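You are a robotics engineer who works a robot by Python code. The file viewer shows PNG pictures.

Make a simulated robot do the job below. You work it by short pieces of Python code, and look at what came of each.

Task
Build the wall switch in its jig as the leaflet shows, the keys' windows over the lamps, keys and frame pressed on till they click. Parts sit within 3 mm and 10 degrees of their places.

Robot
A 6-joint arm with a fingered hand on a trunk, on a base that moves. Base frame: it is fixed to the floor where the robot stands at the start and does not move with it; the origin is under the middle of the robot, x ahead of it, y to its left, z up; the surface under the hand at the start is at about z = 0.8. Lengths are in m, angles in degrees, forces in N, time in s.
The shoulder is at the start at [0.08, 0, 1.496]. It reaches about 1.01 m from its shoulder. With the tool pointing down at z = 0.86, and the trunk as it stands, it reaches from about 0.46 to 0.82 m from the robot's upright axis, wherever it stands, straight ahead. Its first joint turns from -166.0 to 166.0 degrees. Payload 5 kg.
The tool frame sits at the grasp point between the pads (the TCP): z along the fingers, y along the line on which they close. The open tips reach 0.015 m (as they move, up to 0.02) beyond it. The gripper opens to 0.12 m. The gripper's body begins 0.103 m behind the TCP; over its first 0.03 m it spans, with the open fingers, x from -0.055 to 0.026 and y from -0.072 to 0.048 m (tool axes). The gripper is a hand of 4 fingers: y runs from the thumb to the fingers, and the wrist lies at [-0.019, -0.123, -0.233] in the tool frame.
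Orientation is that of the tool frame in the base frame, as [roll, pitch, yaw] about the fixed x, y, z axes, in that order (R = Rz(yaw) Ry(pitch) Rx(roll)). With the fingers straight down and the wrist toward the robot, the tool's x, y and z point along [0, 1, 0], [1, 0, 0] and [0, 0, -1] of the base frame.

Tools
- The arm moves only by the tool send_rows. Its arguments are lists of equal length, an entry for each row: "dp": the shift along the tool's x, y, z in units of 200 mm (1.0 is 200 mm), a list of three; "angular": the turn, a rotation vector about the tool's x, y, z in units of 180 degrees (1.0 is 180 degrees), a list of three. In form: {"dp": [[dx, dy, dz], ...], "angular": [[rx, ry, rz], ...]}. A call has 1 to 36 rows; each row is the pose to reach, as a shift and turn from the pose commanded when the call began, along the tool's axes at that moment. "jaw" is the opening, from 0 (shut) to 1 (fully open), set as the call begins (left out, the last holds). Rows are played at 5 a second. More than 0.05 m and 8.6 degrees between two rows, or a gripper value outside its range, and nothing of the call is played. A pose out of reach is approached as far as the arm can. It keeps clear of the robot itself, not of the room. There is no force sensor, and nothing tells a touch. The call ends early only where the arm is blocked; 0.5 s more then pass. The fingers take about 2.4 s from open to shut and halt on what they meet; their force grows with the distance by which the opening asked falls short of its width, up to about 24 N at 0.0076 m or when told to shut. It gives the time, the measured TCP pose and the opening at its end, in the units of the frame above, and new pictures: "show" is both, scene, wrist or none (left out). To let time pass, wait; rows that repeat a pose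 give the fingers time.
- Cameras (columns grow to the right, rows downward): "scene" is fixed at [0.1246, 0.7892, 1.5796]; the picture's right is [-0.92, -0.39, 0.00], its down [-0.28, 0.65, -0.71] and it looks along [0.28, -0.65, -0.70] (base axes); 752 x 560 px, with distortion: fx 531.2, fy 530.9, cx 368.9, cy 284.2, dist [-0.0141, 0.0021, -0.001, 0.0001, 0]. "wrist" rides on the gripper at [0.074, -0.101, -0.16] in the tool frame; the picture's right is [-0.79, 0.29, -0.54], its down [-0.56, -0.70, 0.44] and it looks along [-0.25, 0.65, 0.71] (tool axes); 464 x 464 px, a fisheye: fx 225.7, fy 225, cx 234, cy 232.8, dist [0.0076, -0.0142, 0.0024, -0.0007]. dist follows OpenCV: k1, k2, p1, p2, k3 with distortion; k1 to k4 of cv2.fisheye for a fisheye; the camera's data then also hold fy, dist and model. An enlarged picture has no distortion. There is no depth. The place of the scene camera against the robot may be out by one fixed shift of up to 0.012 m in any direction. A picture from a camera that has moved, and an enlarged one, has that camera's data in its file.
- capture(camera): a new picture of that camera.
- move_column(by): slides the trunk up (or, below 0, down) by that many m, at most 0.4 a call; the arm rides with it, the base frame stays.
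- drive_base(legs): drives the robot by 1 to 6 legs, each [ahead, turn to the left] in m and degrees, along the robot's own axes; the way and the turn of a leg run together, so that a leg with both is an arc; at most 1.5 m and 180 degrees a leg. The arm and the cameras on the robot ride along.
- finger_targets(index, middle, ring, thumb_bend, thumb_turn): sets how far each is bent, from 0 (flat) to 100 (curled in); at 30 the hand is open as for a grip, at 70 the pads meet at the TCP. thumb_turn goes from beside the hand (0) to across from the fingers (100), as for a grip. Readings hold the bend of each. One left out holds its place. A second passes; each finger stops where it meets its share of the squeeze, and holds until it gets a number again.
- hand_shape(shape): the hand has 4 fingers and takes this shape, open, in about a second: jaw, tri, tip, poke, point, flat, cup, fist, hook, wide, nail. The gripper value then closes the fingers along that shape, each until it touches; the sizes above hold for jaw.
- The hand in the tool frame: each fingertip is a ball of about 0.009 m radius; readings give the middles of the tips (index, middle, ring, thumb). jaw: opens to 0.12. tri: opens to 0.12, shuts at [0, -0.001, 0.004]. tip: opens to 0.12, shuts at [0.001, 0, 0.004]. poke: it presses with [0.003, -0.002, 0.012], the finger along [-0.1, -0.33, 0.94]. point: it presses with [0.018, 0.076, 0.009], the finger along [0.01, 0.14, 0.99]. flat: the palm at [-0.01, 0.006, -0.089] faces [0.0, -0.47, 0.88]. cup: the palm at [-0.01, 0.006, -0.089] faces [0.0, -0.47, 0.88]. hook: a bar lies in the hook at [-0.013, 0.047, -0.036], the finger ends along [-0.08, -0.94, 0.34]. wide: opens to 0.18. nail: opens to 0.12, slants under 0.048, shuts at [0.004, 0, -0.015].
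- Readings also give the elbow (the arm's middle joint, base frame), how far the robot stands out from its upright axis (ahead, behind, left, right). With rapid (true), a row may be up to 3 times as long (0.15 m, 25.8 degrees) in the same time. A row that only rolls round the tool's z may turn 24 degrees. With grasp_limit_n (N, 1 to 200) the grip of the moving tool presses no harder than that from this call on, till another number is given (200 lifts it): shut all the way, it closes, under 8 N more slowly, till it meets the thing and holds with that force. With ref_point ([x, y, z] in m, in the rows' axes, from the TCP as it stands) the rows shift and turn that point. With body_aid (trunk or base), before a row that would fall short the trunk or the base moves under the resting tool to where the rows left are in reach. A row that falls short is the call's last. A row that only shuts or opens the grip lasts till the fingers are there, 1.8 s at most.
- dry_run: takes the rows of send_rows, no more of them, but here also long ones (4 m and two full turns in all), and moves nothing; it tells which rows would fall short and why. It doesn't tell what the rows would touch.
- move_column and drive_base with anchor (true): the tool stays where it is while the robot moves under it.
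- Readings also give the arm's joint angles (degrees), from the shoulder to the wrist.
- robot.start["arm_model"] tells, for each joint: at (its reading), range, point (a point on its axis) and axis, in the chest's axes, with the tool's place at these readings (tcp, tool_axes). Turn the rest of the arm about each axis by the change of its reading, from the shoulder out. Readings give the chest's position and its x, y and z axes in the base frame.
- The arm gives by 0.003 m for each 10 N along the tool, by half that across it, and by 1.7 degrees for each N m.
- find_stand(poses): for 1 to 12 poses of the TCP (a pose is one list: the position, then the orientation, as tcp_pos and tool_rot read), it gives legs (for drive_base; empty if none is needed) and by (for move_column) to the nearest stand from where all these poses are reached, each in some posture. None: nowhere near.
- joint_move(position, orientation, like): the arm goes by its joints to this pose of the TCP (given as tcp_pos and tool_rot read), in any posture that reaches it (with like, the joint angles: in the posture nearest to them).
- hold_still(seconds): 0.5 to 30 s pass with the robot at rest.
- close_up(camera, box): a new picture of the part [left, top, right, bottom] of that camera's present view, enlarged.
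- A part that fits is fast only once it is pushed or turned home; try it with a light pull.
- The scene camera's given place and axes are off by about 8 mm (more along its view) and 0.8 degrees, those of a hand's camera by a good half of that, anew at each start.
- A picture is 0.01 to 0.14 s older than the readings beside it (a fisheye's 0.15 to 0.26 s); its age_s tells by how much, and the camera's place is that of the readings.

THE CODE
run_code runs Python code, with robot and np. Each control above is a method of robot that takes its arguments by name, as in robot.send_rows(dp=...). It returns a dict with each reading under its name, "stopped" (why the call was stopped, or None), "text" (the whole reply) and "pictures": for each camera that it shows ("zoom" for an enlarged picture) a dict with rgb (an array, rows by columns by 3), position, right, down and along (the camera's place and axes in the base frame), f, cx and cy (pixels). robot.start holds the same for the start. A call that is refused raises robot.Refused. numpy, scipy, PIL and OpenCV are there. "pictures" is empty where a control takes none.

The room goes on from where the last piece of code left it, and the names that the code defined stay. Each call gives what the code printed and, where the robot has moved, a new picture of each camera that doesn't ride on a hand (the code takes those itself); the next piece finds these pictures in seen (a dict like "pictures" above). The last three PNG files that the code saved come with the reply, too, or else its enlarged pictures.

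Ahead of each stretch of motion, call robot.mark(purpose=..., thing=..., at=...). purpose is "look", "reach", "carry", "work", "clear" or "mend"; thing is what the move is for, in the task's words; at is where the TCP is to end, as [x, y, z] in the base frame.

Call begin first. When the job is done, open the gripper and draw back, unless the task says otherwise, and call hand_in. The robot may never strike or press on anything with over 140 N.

Request:
begin()

```text
The code runs in /workdir/runs/start0.
t: 0.0
tcp_pos: [0.5262, -0.1944, 1.0488]
tool_rot: [180.0, 0.0, 90.0]
finger_gap: 0.1194
shape: jaw
bend: [30.0, 30.0, 30.0, 30.0, 97.0]
fingertips: [[0.008, 0.0676, 0.0044], [-0.0143, 0.0683, 0.0046], [-0.0368, 0.0697, 0.0003], [0.0001, -0.0685, 0.0017]]
joint angles: [33.4, 8.4, 0.0, 120.5, 19.5, -96.4, -25.6]
elbow: [0.1631, -0.0532, 1.0987]
trunk travel left (down, up): [-0.775, 0.065]
robot x, y, heading: [0.003, -0.0016, 0.1]
stands out: [0.618, 0.296, 0.338, 0.338]
chest position: [-0.0001, 0.001, 1.4967]
chest axes: [[1.0, 0.0, -0.0001], [0.0, 1.0, 0.0001], [0.0001, -0.0001, 1.0]]
at 0 s; pictures: scene
```

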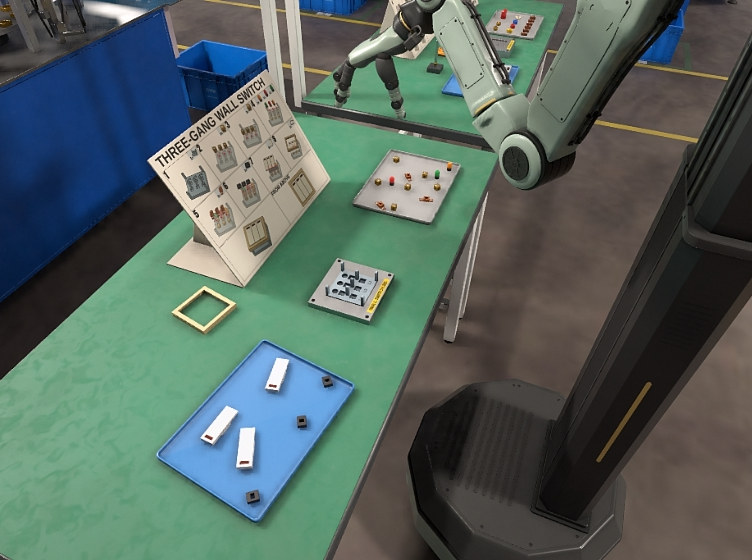

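```python
import pprint
from PIL import Image
print({k:v for k,v in robot.start.items() if k not in('pictures',)})
def save(p,n):
    Image.fromarray(p['rgb']).save(n)
r=robot.close_up(camera='scene',box=[140,60,340,290]); Zleaf=r['pictures']['zoom']; save(Zleaf,'leaf.png')
print({k:v for k,v in Zleaf.items() if k!='rgb'}, Zleaf['rgb'].shape)
r=robot.close_up(camera='scene',box=[345,130,470,235]); Ztray=r['pictures']['zoom']; save(Ztray,'tray.png')
r=robot.close_up(camera='scene',box=[300,245,405,335]); Zjig=r['pictures']['zoom']; save(Zjig,'jig.png')
```

```text
{'stopped': None, 'text': 't: 0.0\ntcp_pos: [0.5262, -0.1944, 1.0488]\ntool_rot: [180.0, 0.0, 90.0]\nfinger_gap: 0.1194\nshape: jaw\nbend: [30.0, 30.0, 30.0, 30.0, 97.0]\nfingertips: [[0.008, 0.0676, 0.0044], [-0.0143, 0.0683, 0.0046], [-0.0368, 0.0697, 0.0003], [0.0001, -0.0685, 0.0017]]\njoint angles: [33.4, 8.4, 0.0, 120.5, 19.5, -96.4, -25.6]\nelbow: [0.1631, -0.0532, 1.0987]\ntrunk travel left (down, up): [-0.775, 0.065]\nrobot x, y, heading: [0.003, -0.0016, 0.1]\nstands out: [0.618, 0.296, 0.338, 0.338]\nchest position: [-0.0001, 0.001, 1.4967]\nchest axes: [[1.0, 0.0, -0.0001], [0.0, 1.0, 0.0001], [0.0001, -0.0001, 1.0]]', 't': 0.0, 'tcp_pos': [0.5262, -0.1944, 1.0488], 'tool_rot': [180.0, 0.0, 90.0], 'finger_gap': 0.1194, 'shape': 'jaw', 'bend': [30.0, 30.0, 30.0, 30.0, 97.0], 'fingertips': [[0.008, 0.0676, 0.0044], [-0.0143, 0.0683, 0.0046], [-0.0368, 0.0697, 0.0003], [0.0001, -0.0685, 0.0017]], 'joint angles': [33.4, 8.4, 0.0, 120.5, 19.5, -96.4, -25.6], 'elbow': [0.1631, -0.0532, 1.0987], 'trunk travel left (down, up)': [-0.775, 0.065], 'robot x, y, heading': [0.003, -0.0016, 0.1], 'stands out': [0.618, 0.296, 0.338, 0.338], 'chest position': [-0.0001, 0.001, 1.4967], 'chest axes': [[1.0, 0.0, -0.0001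], [0.0, 1.0, 0.0001], [0.0001, -0.0001, 1.0]], 'arm_model': {'at': [33.45, 8.44, 0.0, 120.51, 19.48, -96.41, -25.56], 'range': [[-164.0, 164.0], [-66.0, 124.0], [0.0, 0.0], [2.0, 147.0], [-164.0, 164.0], [-115.0, 115.0], [-172.0, 172.0]], 'point': [[0.0799, 0.0001, 0.1051], [0.0799, 0.0001, 0.0001], [0.0949, -0.0098, -0.1207], [0.1617, -0.054, -0.3969], [0.2526, -0.114, -0.3587], [0.4026, -0.2131, -0.2133], [0.4447, -0.2131, -0.2693]], 'axis': [[0.0001, -0.0001, -1.0], [-0.5512, -0.8344, 0.0], [0.0, 0.0, 0.0], [-0.5512, -0.8344, 0.0], [0.6488, -0.4286, 0.6287], [-0.3447, -0.9022, -0.2593], [0.6017, -0.0004, -0.7987]], 'slides': [False, False, False, False, False, False, False], 'tcp': [0.5255, -0.1937, -0.4464], 'tool_axes': [[0.0001, 1.0, -0.0004], [1.0, -0.0001, -0.0001], [-0.0001, -0.0004, -1.0]]}}
{'position': array([0.1246, 0.7892, 1.5796]), 'right': array([-0.9201, -0.3917,  0.    ]), 'down': array([-0.276 ,  0.6481, -0.7098]), 'along': array([ 0.278 , -0.653 , -0.7044]), 'f': 1289.7, 'cx': 690.0, 'cy': 546.4, 'age_s': 0.107} (561, 752, 3)
at 0 s; pictures: leaf.png, tray.png, jig.png
```

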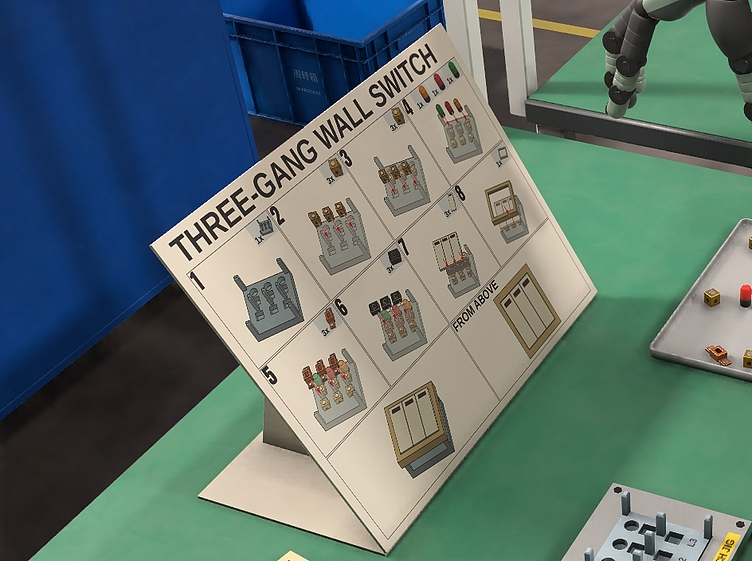

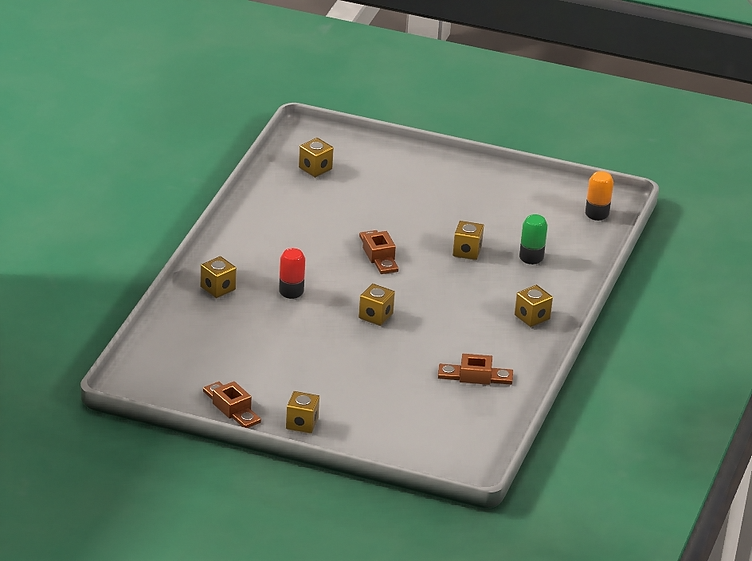

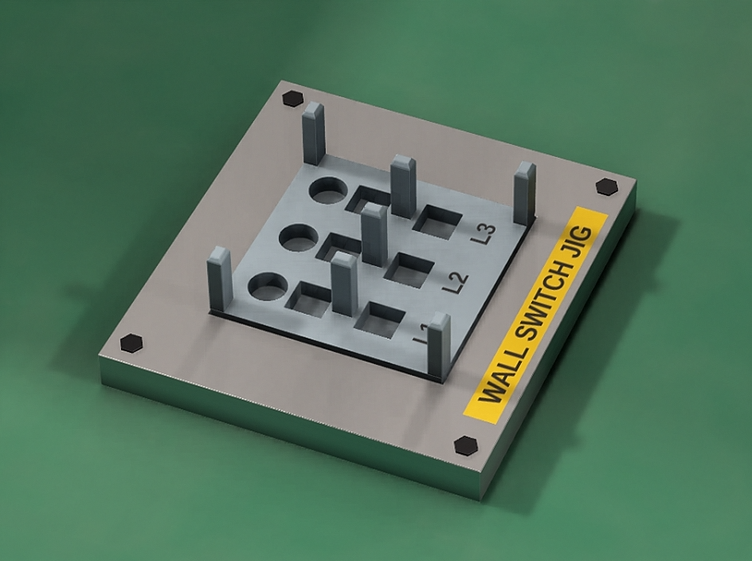

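```python
for i,b in enumerate([[170,140,250,200],[215,85,310,155],[185,185,265,245]]):
    r=robot.close_up(camera='scene',box=b); save(r['pictures']['zoom'],f'l{i}.png')
```

```text
at 0 s; pictures: l0.png, l1.png, l2.png
```

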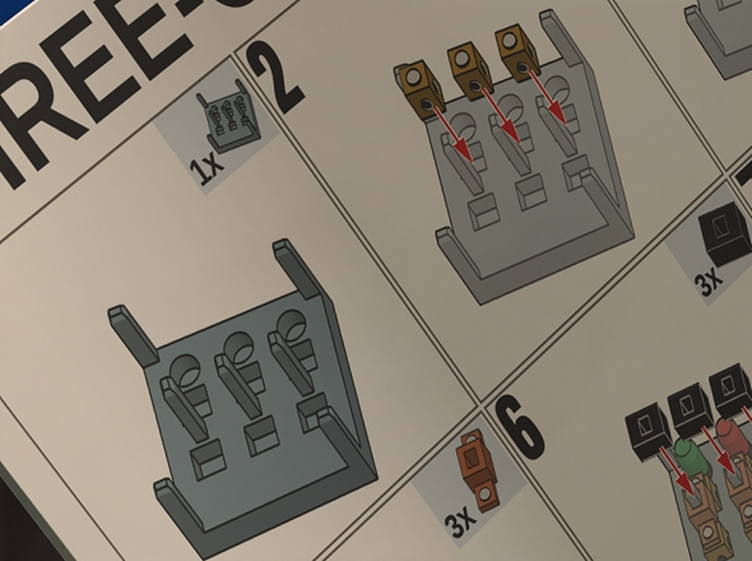

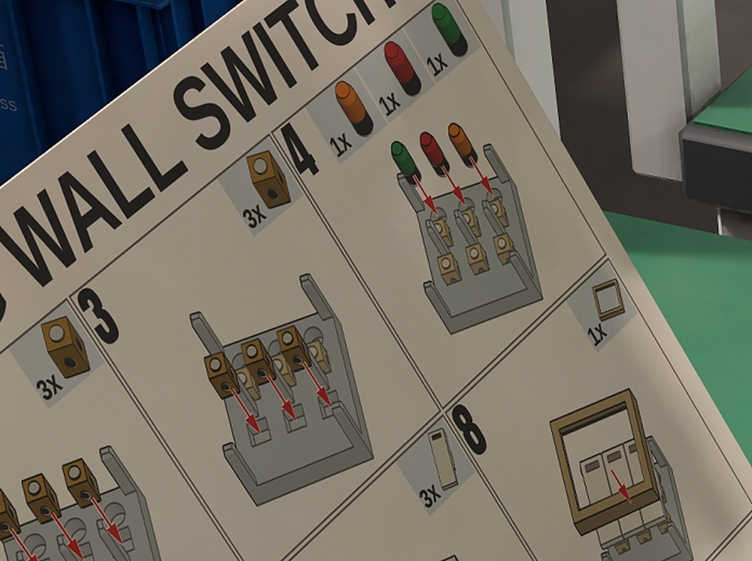

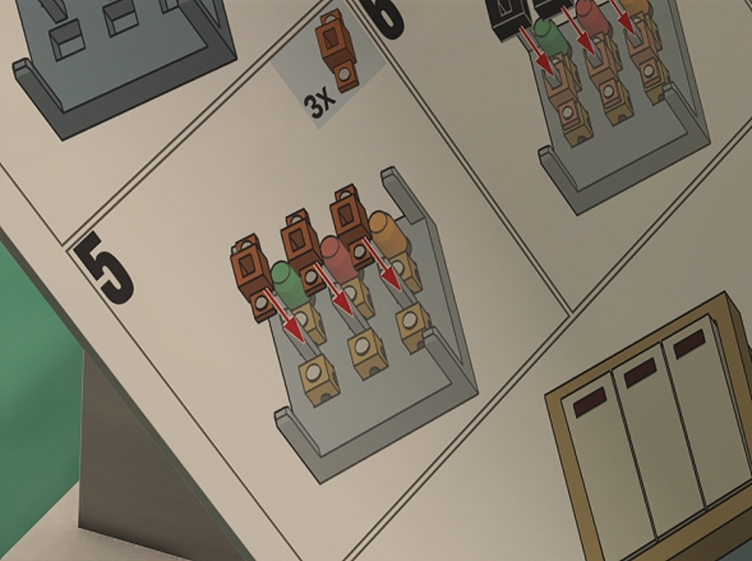

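```python
for i,b in enumerate([[245,115,325,175],[235,160,335,260],[150,330,365,525]]):
    r=robot.close_up(camera='scene',box=b); save(r['pictures']['zoom'],f'l{i+3}.png')
```

```text
at 0 s; pictures: l3.png, l4.png, l5.png
```

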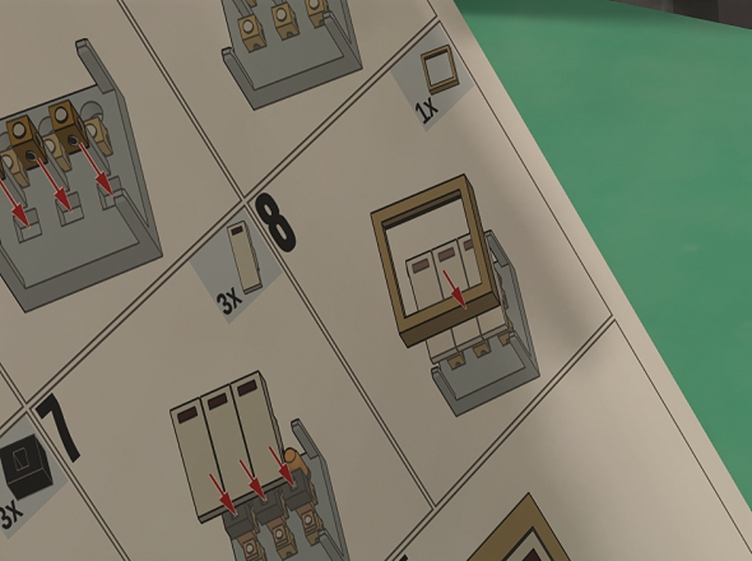

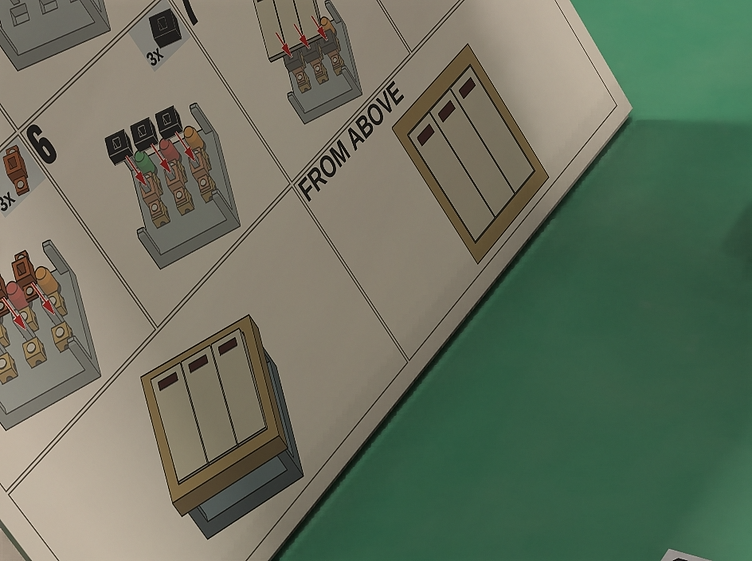

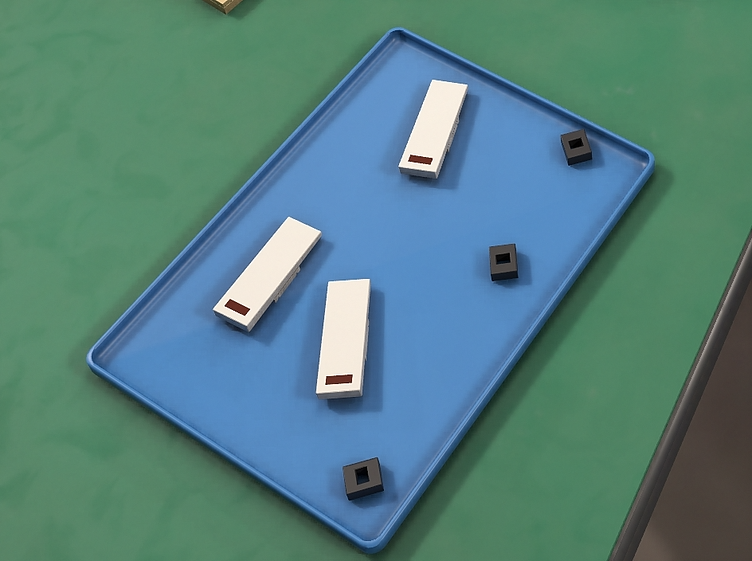

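```python
for i,b in enumerate([[165,278,245,340],[195,400,275,475],[255,352,345,435]]):
    r=robot.close_up(camera='scene',box=b); save(r['pictures']['zoom'],f'p{i}.png')
```

```text
at 0 s; pictures: p0.png, p1.png, p2.png
```

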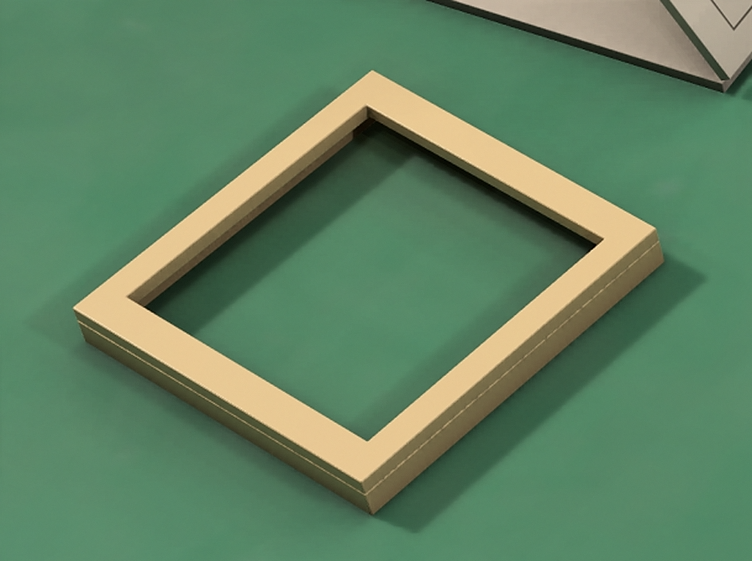

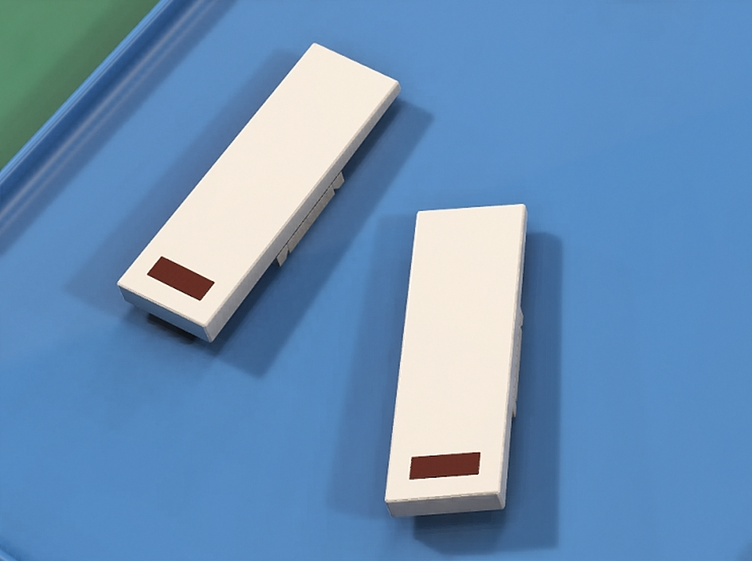

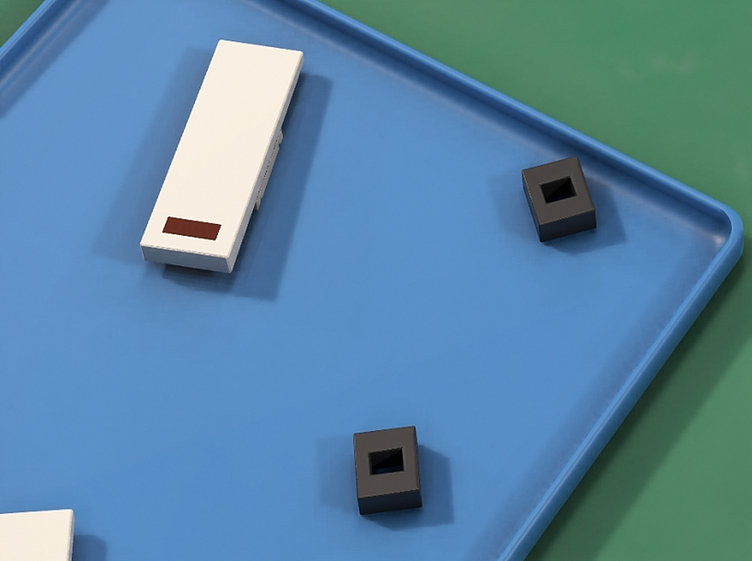

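```python
r=robot.capture(camera='wrist'); W0=r['pictures']['wrist']; save(W0,'w0.png'); print({k:v for k,v in W0.items() if k!='rgb'})
r=robot.close_up(camera='scene',box=[322,256,388,310]); Zj2=r['pictures']['zoom']; save(Zj2,'jig2.png'); print({k:v for k,v in Zj2.items() if k!='rgb'})
r=robot.close_up(camera='scene',box=[195,160,285,230]); save(r['pictures']['zoom'],'l6.png')
```

```text
{'position': array([ 0.4232, -0.12  ,  1.2105]), 'right': array([ 0.2885, -0.7887,  0.5428]), 'down': array([-0.7005, -0.5604, -0.4419]), 'along': array([ 0.6527, -0.2527, -0.7141]), 'f': 225.7, 'cx': 234.0, 'cy': 232.8, 'fy': 225.0, 'dist': array([ 0.0076, -0.0142,  0.0024, -0.0007]), 'model': 'fisheye', 'age_s': 0.197}
{'position': array([0.1246, 0.7892, 1.5796]), 'right': array([-0.9201, -0.3917,  0.    ]), 'down': array([-0.276 ,  0.6481, -0.7098]), 'along': array([ 0.278 , -0.653 , -0.7044]), 'f': 5516.2, 'cx': 520.6, 'cy': 292.7, 'age_s': 0.107}
at 0 s; pictures: w0.png, jig2.png, l6.png
```

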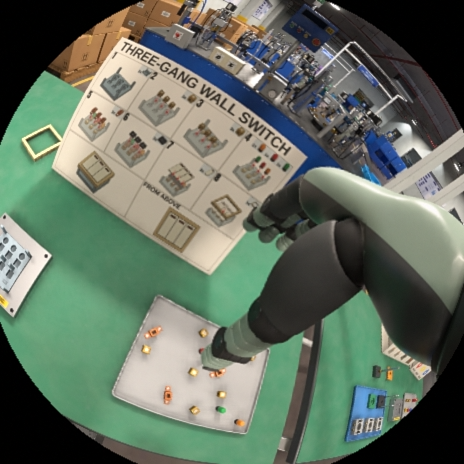

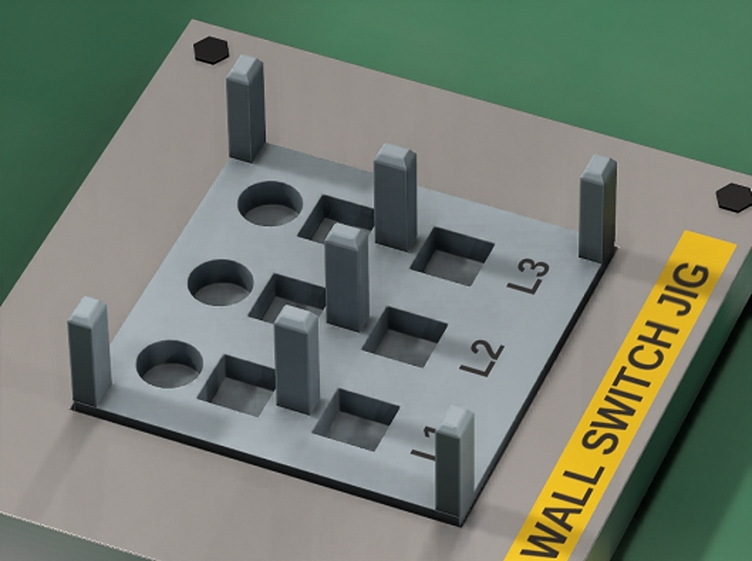

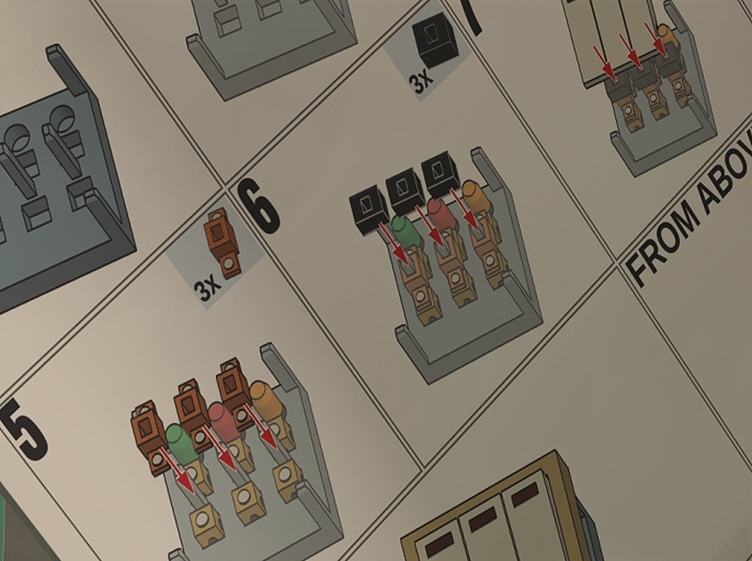

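```python
def pk(p): return {k:(np.round(v,4) if isinstance(v,np.ndarray) else v) for k,v in p.items() if k!='rgb'}
r=robot.close_up(camera='wrist',box=[60,50,290,260]); save(r['pictures']['zoom'],'wl.png'); print(pk(r['pictures']['zoom']),r['pictures']['zoom']['rgb'].shape)
r=robot.close_up(camera='wrist',box=[110,290,270,450]); WT=r['pictures']['zoom']; save(WT,'wt.png'); print(pk(WT))
r=robot.close_up(camera='wrist',box=[0,210,110,320]); WJ=r['pictures']['zoom']; save(WJ,'wj.png'); print(pk(WJ))
```

```text
{'position': array([ 0.4232, -0.12  ,  1.2105]), 'right': array([ 0.2885, -0.7887,  0.5428]), 'down': array([-0.7005, -0.5604, -0.4419]), 'along': array([ 0.6527, -0.2527, -0.7141]), 'f': 187.3, 'cx': 401.5, 'cy': 401.5, 'age_s': 0.197} (464, 464, 3)
{'position': array([ 0.4232, -0.12  ,  1.2105]), 'right': array([ 0.2885, -0.7887,  0.5428]), 'down': array([-0.7005, -0.5604, -0.4419]), 'along': array([ 0.6527, -0.2527, -0.7141]), 'f': 194.2, 'cx': 416.4, 'cy': 47.3, 'age_s': 0.197}
{'position': array([ 0.4232, -0.12  ,  1.2105]), 'right': array([ 0.2885, -0.7887,  0.5428]), 'down': array([-0.7005, -0.5604, -0.4419]), 'along': array([ 0.6527, -0.2527, -0.7141]), 'f': 354.1, 'cx': 681.2, 'cy': 134.3, 'age_s': 0.197}
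at 0 s; pictures: wl.png, wt.png, wj.png
```

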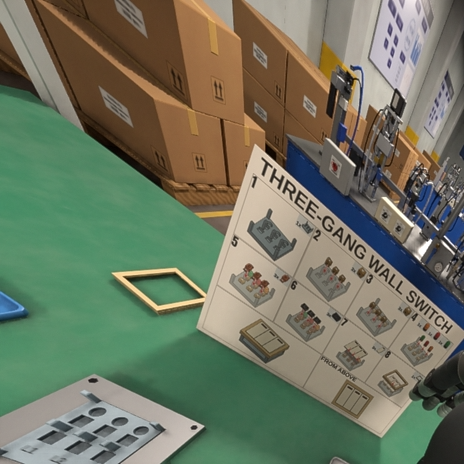

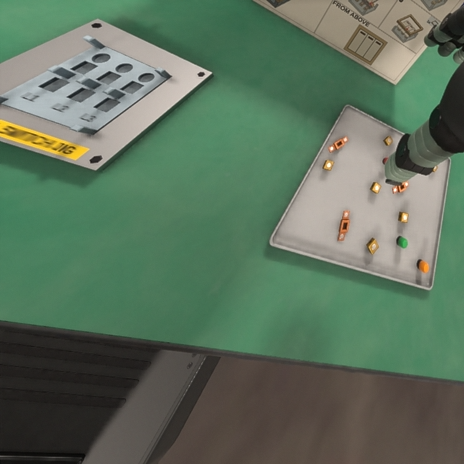

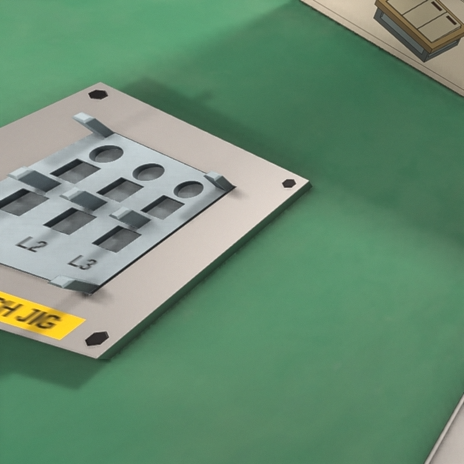

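```python
import cv2
from scipy.spatial.transform import Rotation as Rot
from scipy.optimize import least_squares
np.set_printoptions(precision=4,suppress=True,linewidth=160)
def camR(p):
    R=np.array([p['right'],p['down'],p['along']],float).T
    u,s,vt=np.linalg.svd(R); return u@vt
def ray_c(p,uv):
    uv=np.atleast_2d(np.array(uv,float))
    fy=p.get('fy',p['f'])
    if p.get('model')=='fisheye':
        K=np.array([[p['f'],0,p['cx']],[0,fy,p['cy']],[0,0,1]])
        x=(uv[:,0]-p['cx'])/p['f'];y=(uv[:,1]-p['cy'])/fy
        td=np.hypot(x,y);k=p['dist'];t=td.copy()
        for _ in range(20): t=td/(1+k[0]*t**2+k[1]*t**4+k[2]*t**6+k[3]*t**8)
        s=np.sin(t)/np.maximum(td,1e-9)
        d=np.c_[x*s,y*s,np.cos(t)]
    elif 'dist' in p:
        K=np.array([[p['f'],0,p['cx']],[0,fy,p['cy']],[0,0,1]])
        n=cv2.undistortPoints(uv[:,None,:],K,np.array(p['dist']))[:,0]
        d=np.c_[n,np.ones(len(n))]
    else:
        d=np.c_[(uv[:,0]-p['cx'])/p['f'],(uv[:,1]-p['cy'])/fy,np.ones(len(uv))]
    return d/np.linalg.norm(d,axis=1,keepdims=True)
def proj_c(p,Pc):
    fy=p.get('fy',p['f'])
    if p.get('model')=='fisheye':
        r=np.hypot(Pc[:,0],Pc[:,1]);t=np.arctan2(r,Pc[:,2]);k=p['dist']
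        td=t*(1+k[0]*t**2+k[1]*t**4+k[2]*t**6+k[3]*t**8);s=td/np.maximum(r,1e-9)
        return np.c_[Pc[:,0]*s*p['f']+p['cx'],Pc[:,1]*s*fy+p['cy']]
    x=Pc[:,0]/Pc[:,2];y=Pc[:,1]/Pc[:,2]
    if 'dist' in p:
        k1,k2,p1,p2,k3=p['dist'];r2=x*x+y*y;g=1+k1*r2+k2*r2**2+k3*r2**3
        x,y=x*g+2*p1*x*y+p2*(r2+2*x*x),y*g+p1*(r2+2*y*y)+2*p2*x*y
    return np.c_[x*p['f']+p['cx'],y*fy+p['cy']]
def pose0(p): return np.array(p['position'],float),camR(p)
pose=pose0
def proj(p,P):
    o,R=pose(p); return proj_c(p,(np.atleast_2d(P)-o)@R)
def rays(p,uv):
    o,R=pose(p); return o,ray_c(p,uv)@R.T
def onz(p,uv,z):
    o,d=rays(p,uv); t=(z-o[2])/d[:,2]; return o+d*t[:,None]
def tri(obs):
    A=np.zeros((3,3));b=np.zeros(3);L=[]
    for p,uv in obs:
        o,d=rays(p,uv);d=d[0];M=np.eye(3)-np.outer(d,d);A+=M;b+=M@o;L.append((M,o))
    X=np.linalg.solve(A,b); return X,[round(float(np.linalg.norm(M@(X-o))),4) for M,o in L]
# leaflet rectification
q=np.float32([[150,245],[443,24],[597,293],[387,553]])
o,d=rays(Zleaf,q)
def uvbox(box,Z):
    return Z
Wd,Hd=1800,1300
out=np.zeros((Hd,Wd,3),np.uint8)
Hm=cv2.getPerspectiveTransform(np.float32([[0,0],[Wd,0],[Wd,Hd],[0,Hd]]),q)
gx,gy=np.meshgrid(np.arange(Wd),np.arange(Hd))
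uv=cv2.perspectiveTransform(np.dstack([gx,gy]).astype(np.float32),Hm).reshape(-1,2)
dc=ray_c(Zleaf,uv)
for x0 in (140,235):
  for y0 in (60,140,215):
    Z=robot.close_up(camera='scene',box=[x0,y0,x0+110,y0+82])['pictures']['zoom']
    m=proj_c(Z,dc).reshape(Hd,Wd,2).astype(np.float32)
    im=cv2.remap(Z['rgb'],m[...,0],m[...,1],cv2.INTER_CUBIC)
    ok=(m[...,0]>1)&(m[...,0]<750)&(m[...,1]>1)&(m[...,1]<559)
    out[ok]=im[ok]
Image.fromarray(out[150:950,:900]).save('leafA.png');Image.fromarray(out[150:950,900:]).save('leafB.png');Image.fromarray(out[850:]).save('leafC.png')
```

```text
at 0 s; pictures: leafA.png, leafB.png, leafC.png
```

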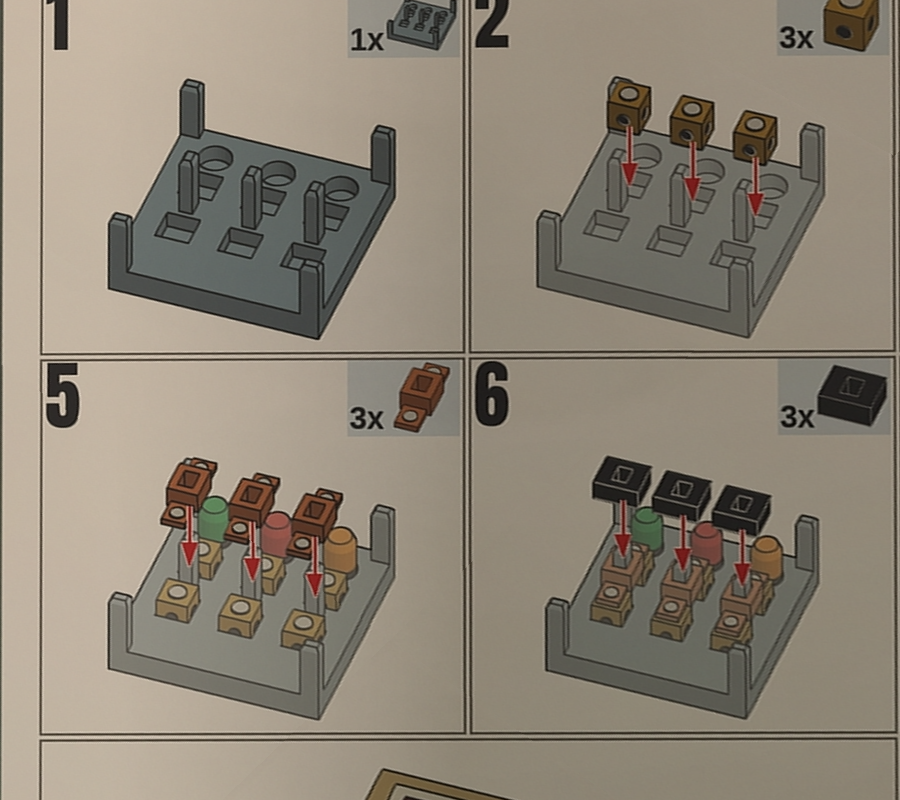

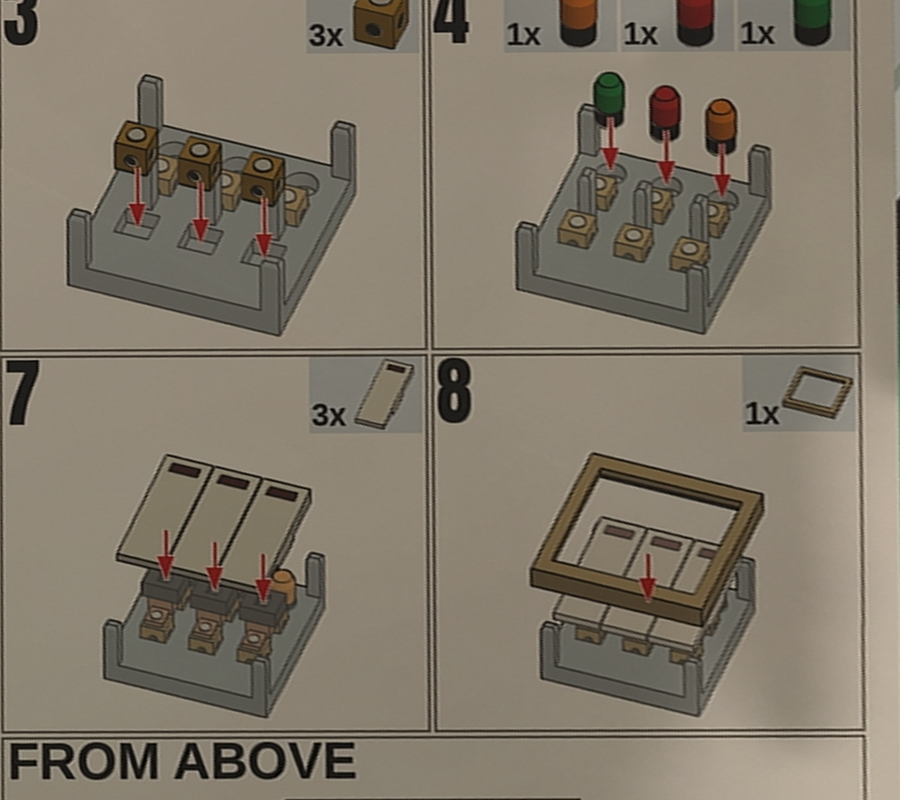

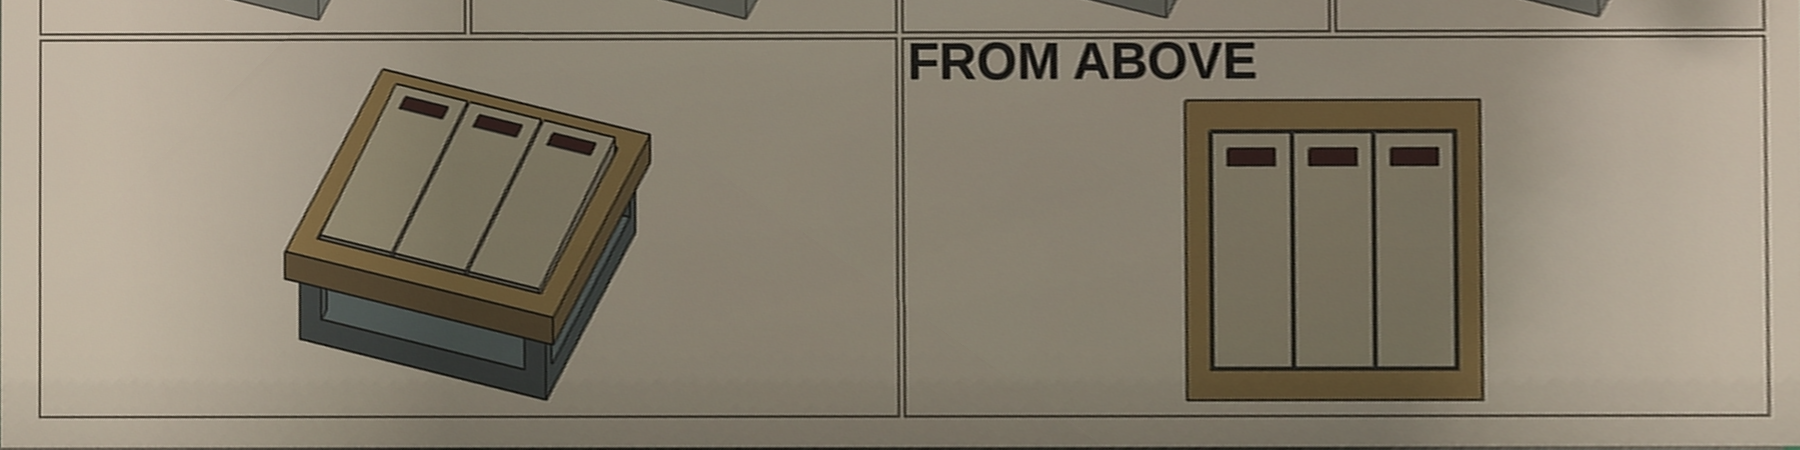

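```python
def zoom(cam,box):
    return robot.close_up(camera=cam,box=[float(b) for b in box])['pictures']['zoom']
def up(p,n,s=2,marks=None):
    im=cv2.resize(p['rgb'],None,fx=s,fy=s,interpolation=cv2.INTER_CUBIC)
    Image.fromarray(im).save(n)
WT0=zoom('wrist',[135,320,255,435]); up(WT0,'a.png'); print(pk(WT0))
WJ0=zoom('wrist',[0,220,55,310]); up(WJ0,'b.png'); print(pk(WJ0))
ST0=zoom('scene',[365,150,460,220]); up(ST0,'c.png',1.5); print(pk(ST0))
```

```text
{'position': array([ 0.4232, -0.12  ,  1.2105]), 'right': array([ 0.2885, -0.7887,  0.5428]), 'down': array([-0.7005, -0.5604, -0.4419]), 'along': array([ 0.6527, -0.2527, -0.7141]), 'f': 461.0, 'cx': 360.8, 'cy': -188.8, 'age_s': 0.197}
{'position': array([ 0.4232, -0.12  ,  1.2105]), 'right': array([ 0.2885, -0.7887,  0.5428]), 'down': array([-0.7005, -0.5604, -0.4419]), 'along': array([ 0.6527, -0.2527, -0.7141]), 'f': 541.6, 'cx': 1015.2, 'cy': 89.4, 'age_s': 0.197}
{'position': array([0.1246, 0.7892, 1.5796]), 'right': array([-0.9201, -0.3917,  0.    ]), 'down': array([-0.276 ,  0.6481, -0.7098]), 'along': array([ 0.278 , -0.653 , -0.7044]), 'f': 4200.2, 'cx': 31.1, 'cy': 1065.1, 'age_s': 0.107}
at 0 s; pictures: a.png, b.png, c.png
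```

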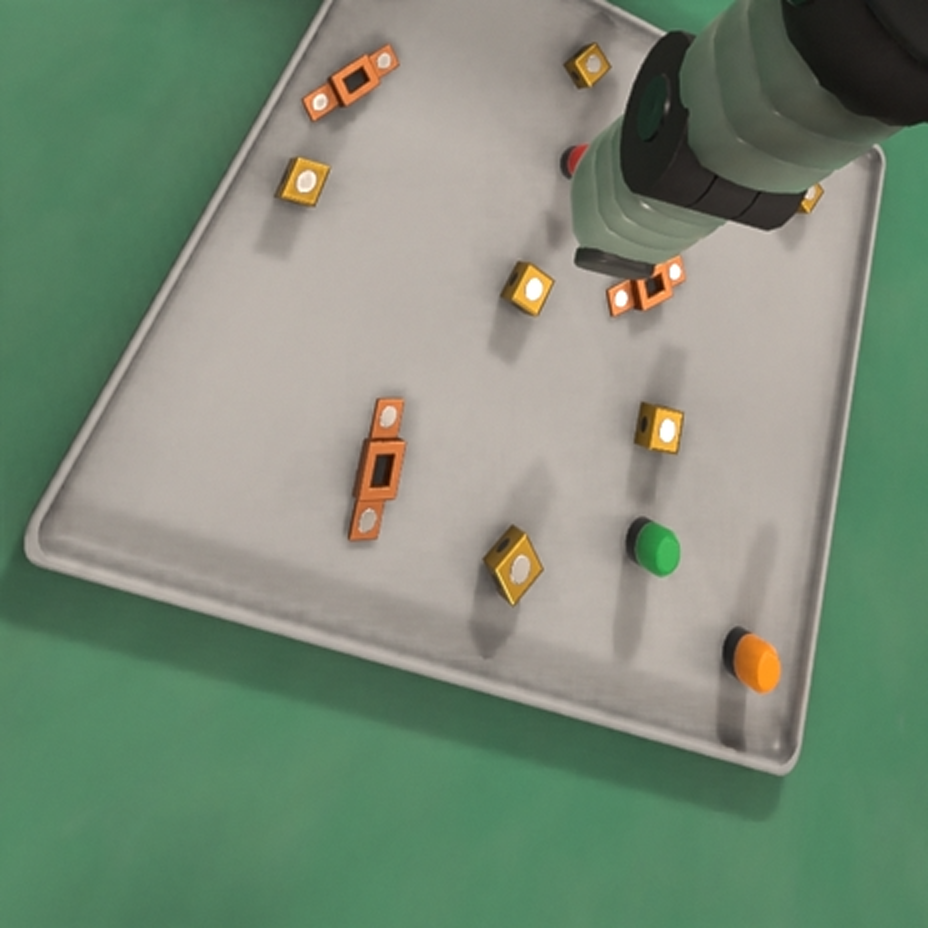

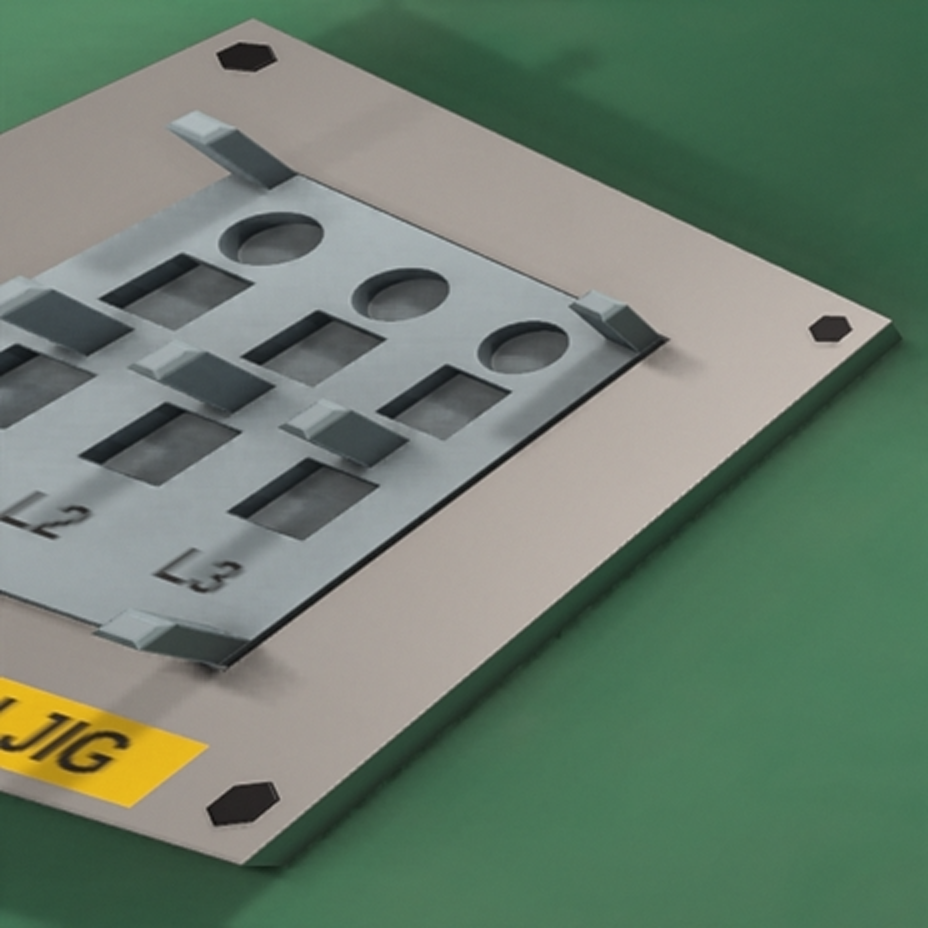

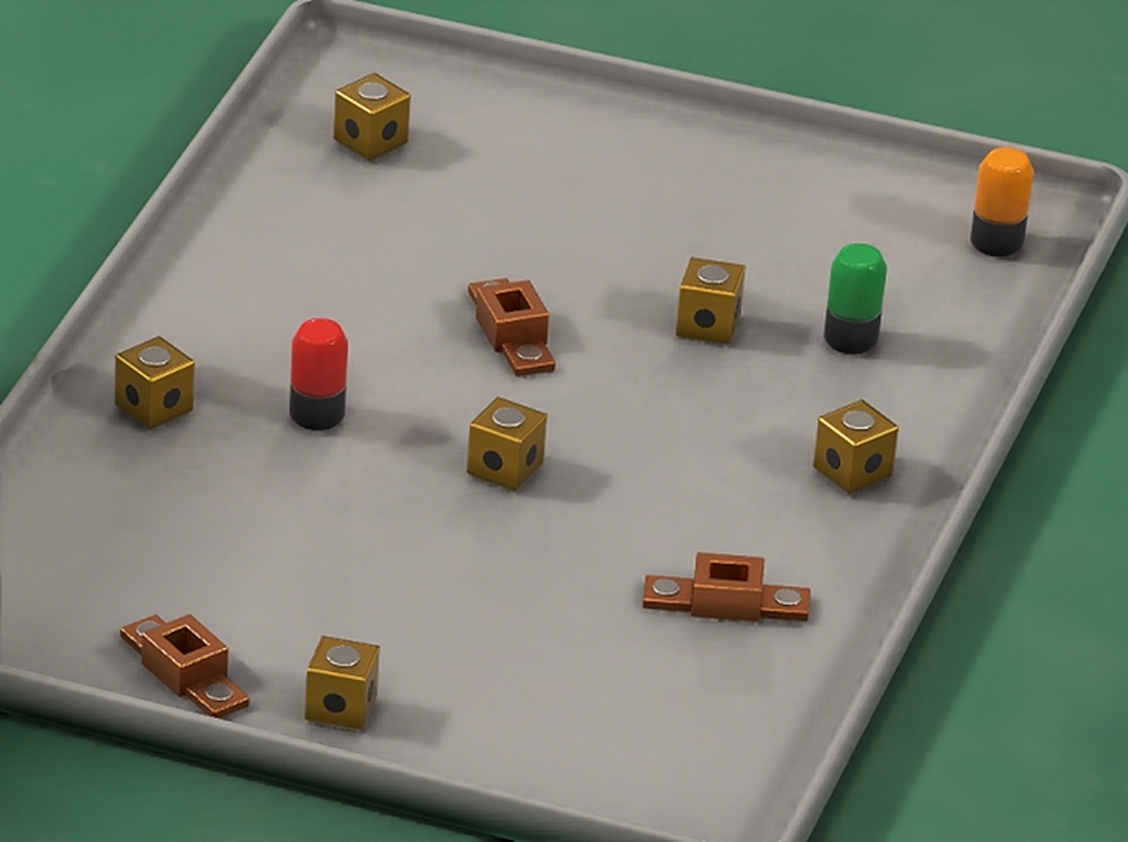

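```python
def us(uv,s): return (np.array(uv,float)+0.5)/s-0.5
C0={'B':((154,355),(593,63)),'C':((508,417),(534,289)),'D':((712,273),(667,430)),'E':((857,419),(520,569)),'F':((343,656),(306,181)),
'R1a':((218,692),(319,102)),'R2a':((529,353),(621,298)),'R3a':((666,587),(388,416)),'R3b':((787,597),(367,520))}
for k,(a,b) in C0.items(): print(k,tri([(ST0,us(a,1.5)),(WT0,us(b,2))]))
J0={'bFL':((132,343),(246,57)),'bFR':((293,98),(830,328)),'bNR':((607,186),(243,804)),'cFR':((281,80),(891,320)),'cFL':((98,354),(252,18)),'cNR':((637,179),(241,864))}
for k,(a,b) in J0.items(): print(k,tri([(Zjig,a),(WJ0,us(b,2))]))
```

```text
B (array([ 0.5437, -0.2802,  0.8137]), [0.0104, 0.0104])
C (array([ 0.4637, -0.2853,  0.8192]), [0.0114, 0.0114])
D (array([ 0.441 , -0.3514,  0.8233]), [0.0116, 0.0116])
E (array([ 0.3948, -0.3092,  0.8253]), [0.0117, 0.0117])
F (array([ 0.4652, -0.1918,  0.8184]), [0.0111, 0.0111])
R1a (array([ 0.4895, -0.1849,  0.8061]), [0.0111, 0.0111])
R2a (array([ 0.4734, -0.327 ,  0.8074]), [0.0114, 0.0114])
R3a (array([ 0.4169, -0.2538,  0.8108]), [0.0115, 0.0115])
R3b (array([ 0.3926, -0.2596,  0.8123]), [0.0117, 0.0117])
bFL (array([0.4986, 0.1657, 0.8156]), [0.0106, 0.0106])
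bFR (array([0.5016, 0.04  , 0.815 ]), [0.0105, 0.0105])
bNR (array([0.386 , 0.0369, 0.8173]), [0.0114, 0.0114])
cFR (array([0.5098, 0.0324, 0.8139]), [0.0105, 0.0105])
cFL (array([0.5065, 0.1739, 0.8149]), [0.0107, 0.0107])
cNR (array([0.3783, 0.0289, 0.8167]), [0.0114, 0.0114])
at 0 s; pictures: none, as the robot has not moved
```

```python
SJ=zoom('scene',[325,258,385,306]); up(SJ,'a.png',2); print(pk(SJ))
SC=zoom('scene',[368,172,416,214]); up(SC,'b.png',2); print(pk(SC))
SH=zoom('scene',[325,20,440,130]); up(SH,'c.png',2); print(pk(SH))
```

```text
{'position': array([0.1246, 0.7892, 1.5796]), 'right': array([-0.9201, -0.3917,  0.    ]), 'down': array([-0.276 ,  0.6481, -0.7098]), 'along': array([ 0.278 , -0.653 , -0.7044]), 'f': 6205.8, 'cx': 538.2, 'cy': 306.2, 'age_s': 0.107}
{'position': array([0.1246, 0.7892, 1.5796]), 'right': array([-0.9201, -0.3917,  0.    ]), 'down': array([-0.276 ,  0.6481, -0.7098]), 'along': array([ 0.278 , -0.653 , -0.7044]), 'f': 7078.4, 'cx': 68.1, 'cy': 1496.1, 'age_s': 0.107}
{'position': array([0.1246, 0.7892, 1.5796]), 'right': array([-0.9201, -0.3917,  0.    ]), 'down': array([-0.276 ,  0.6481, -0.7098]), 'along': array([ 0.278 , -0.653 , -0.7044]), 'f': 2694.5, 'cx': 306.9, 'cy': 1343.4, 'age_s': 0.107}
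at 0 s; pictures: a.png, b.png, c.png
```

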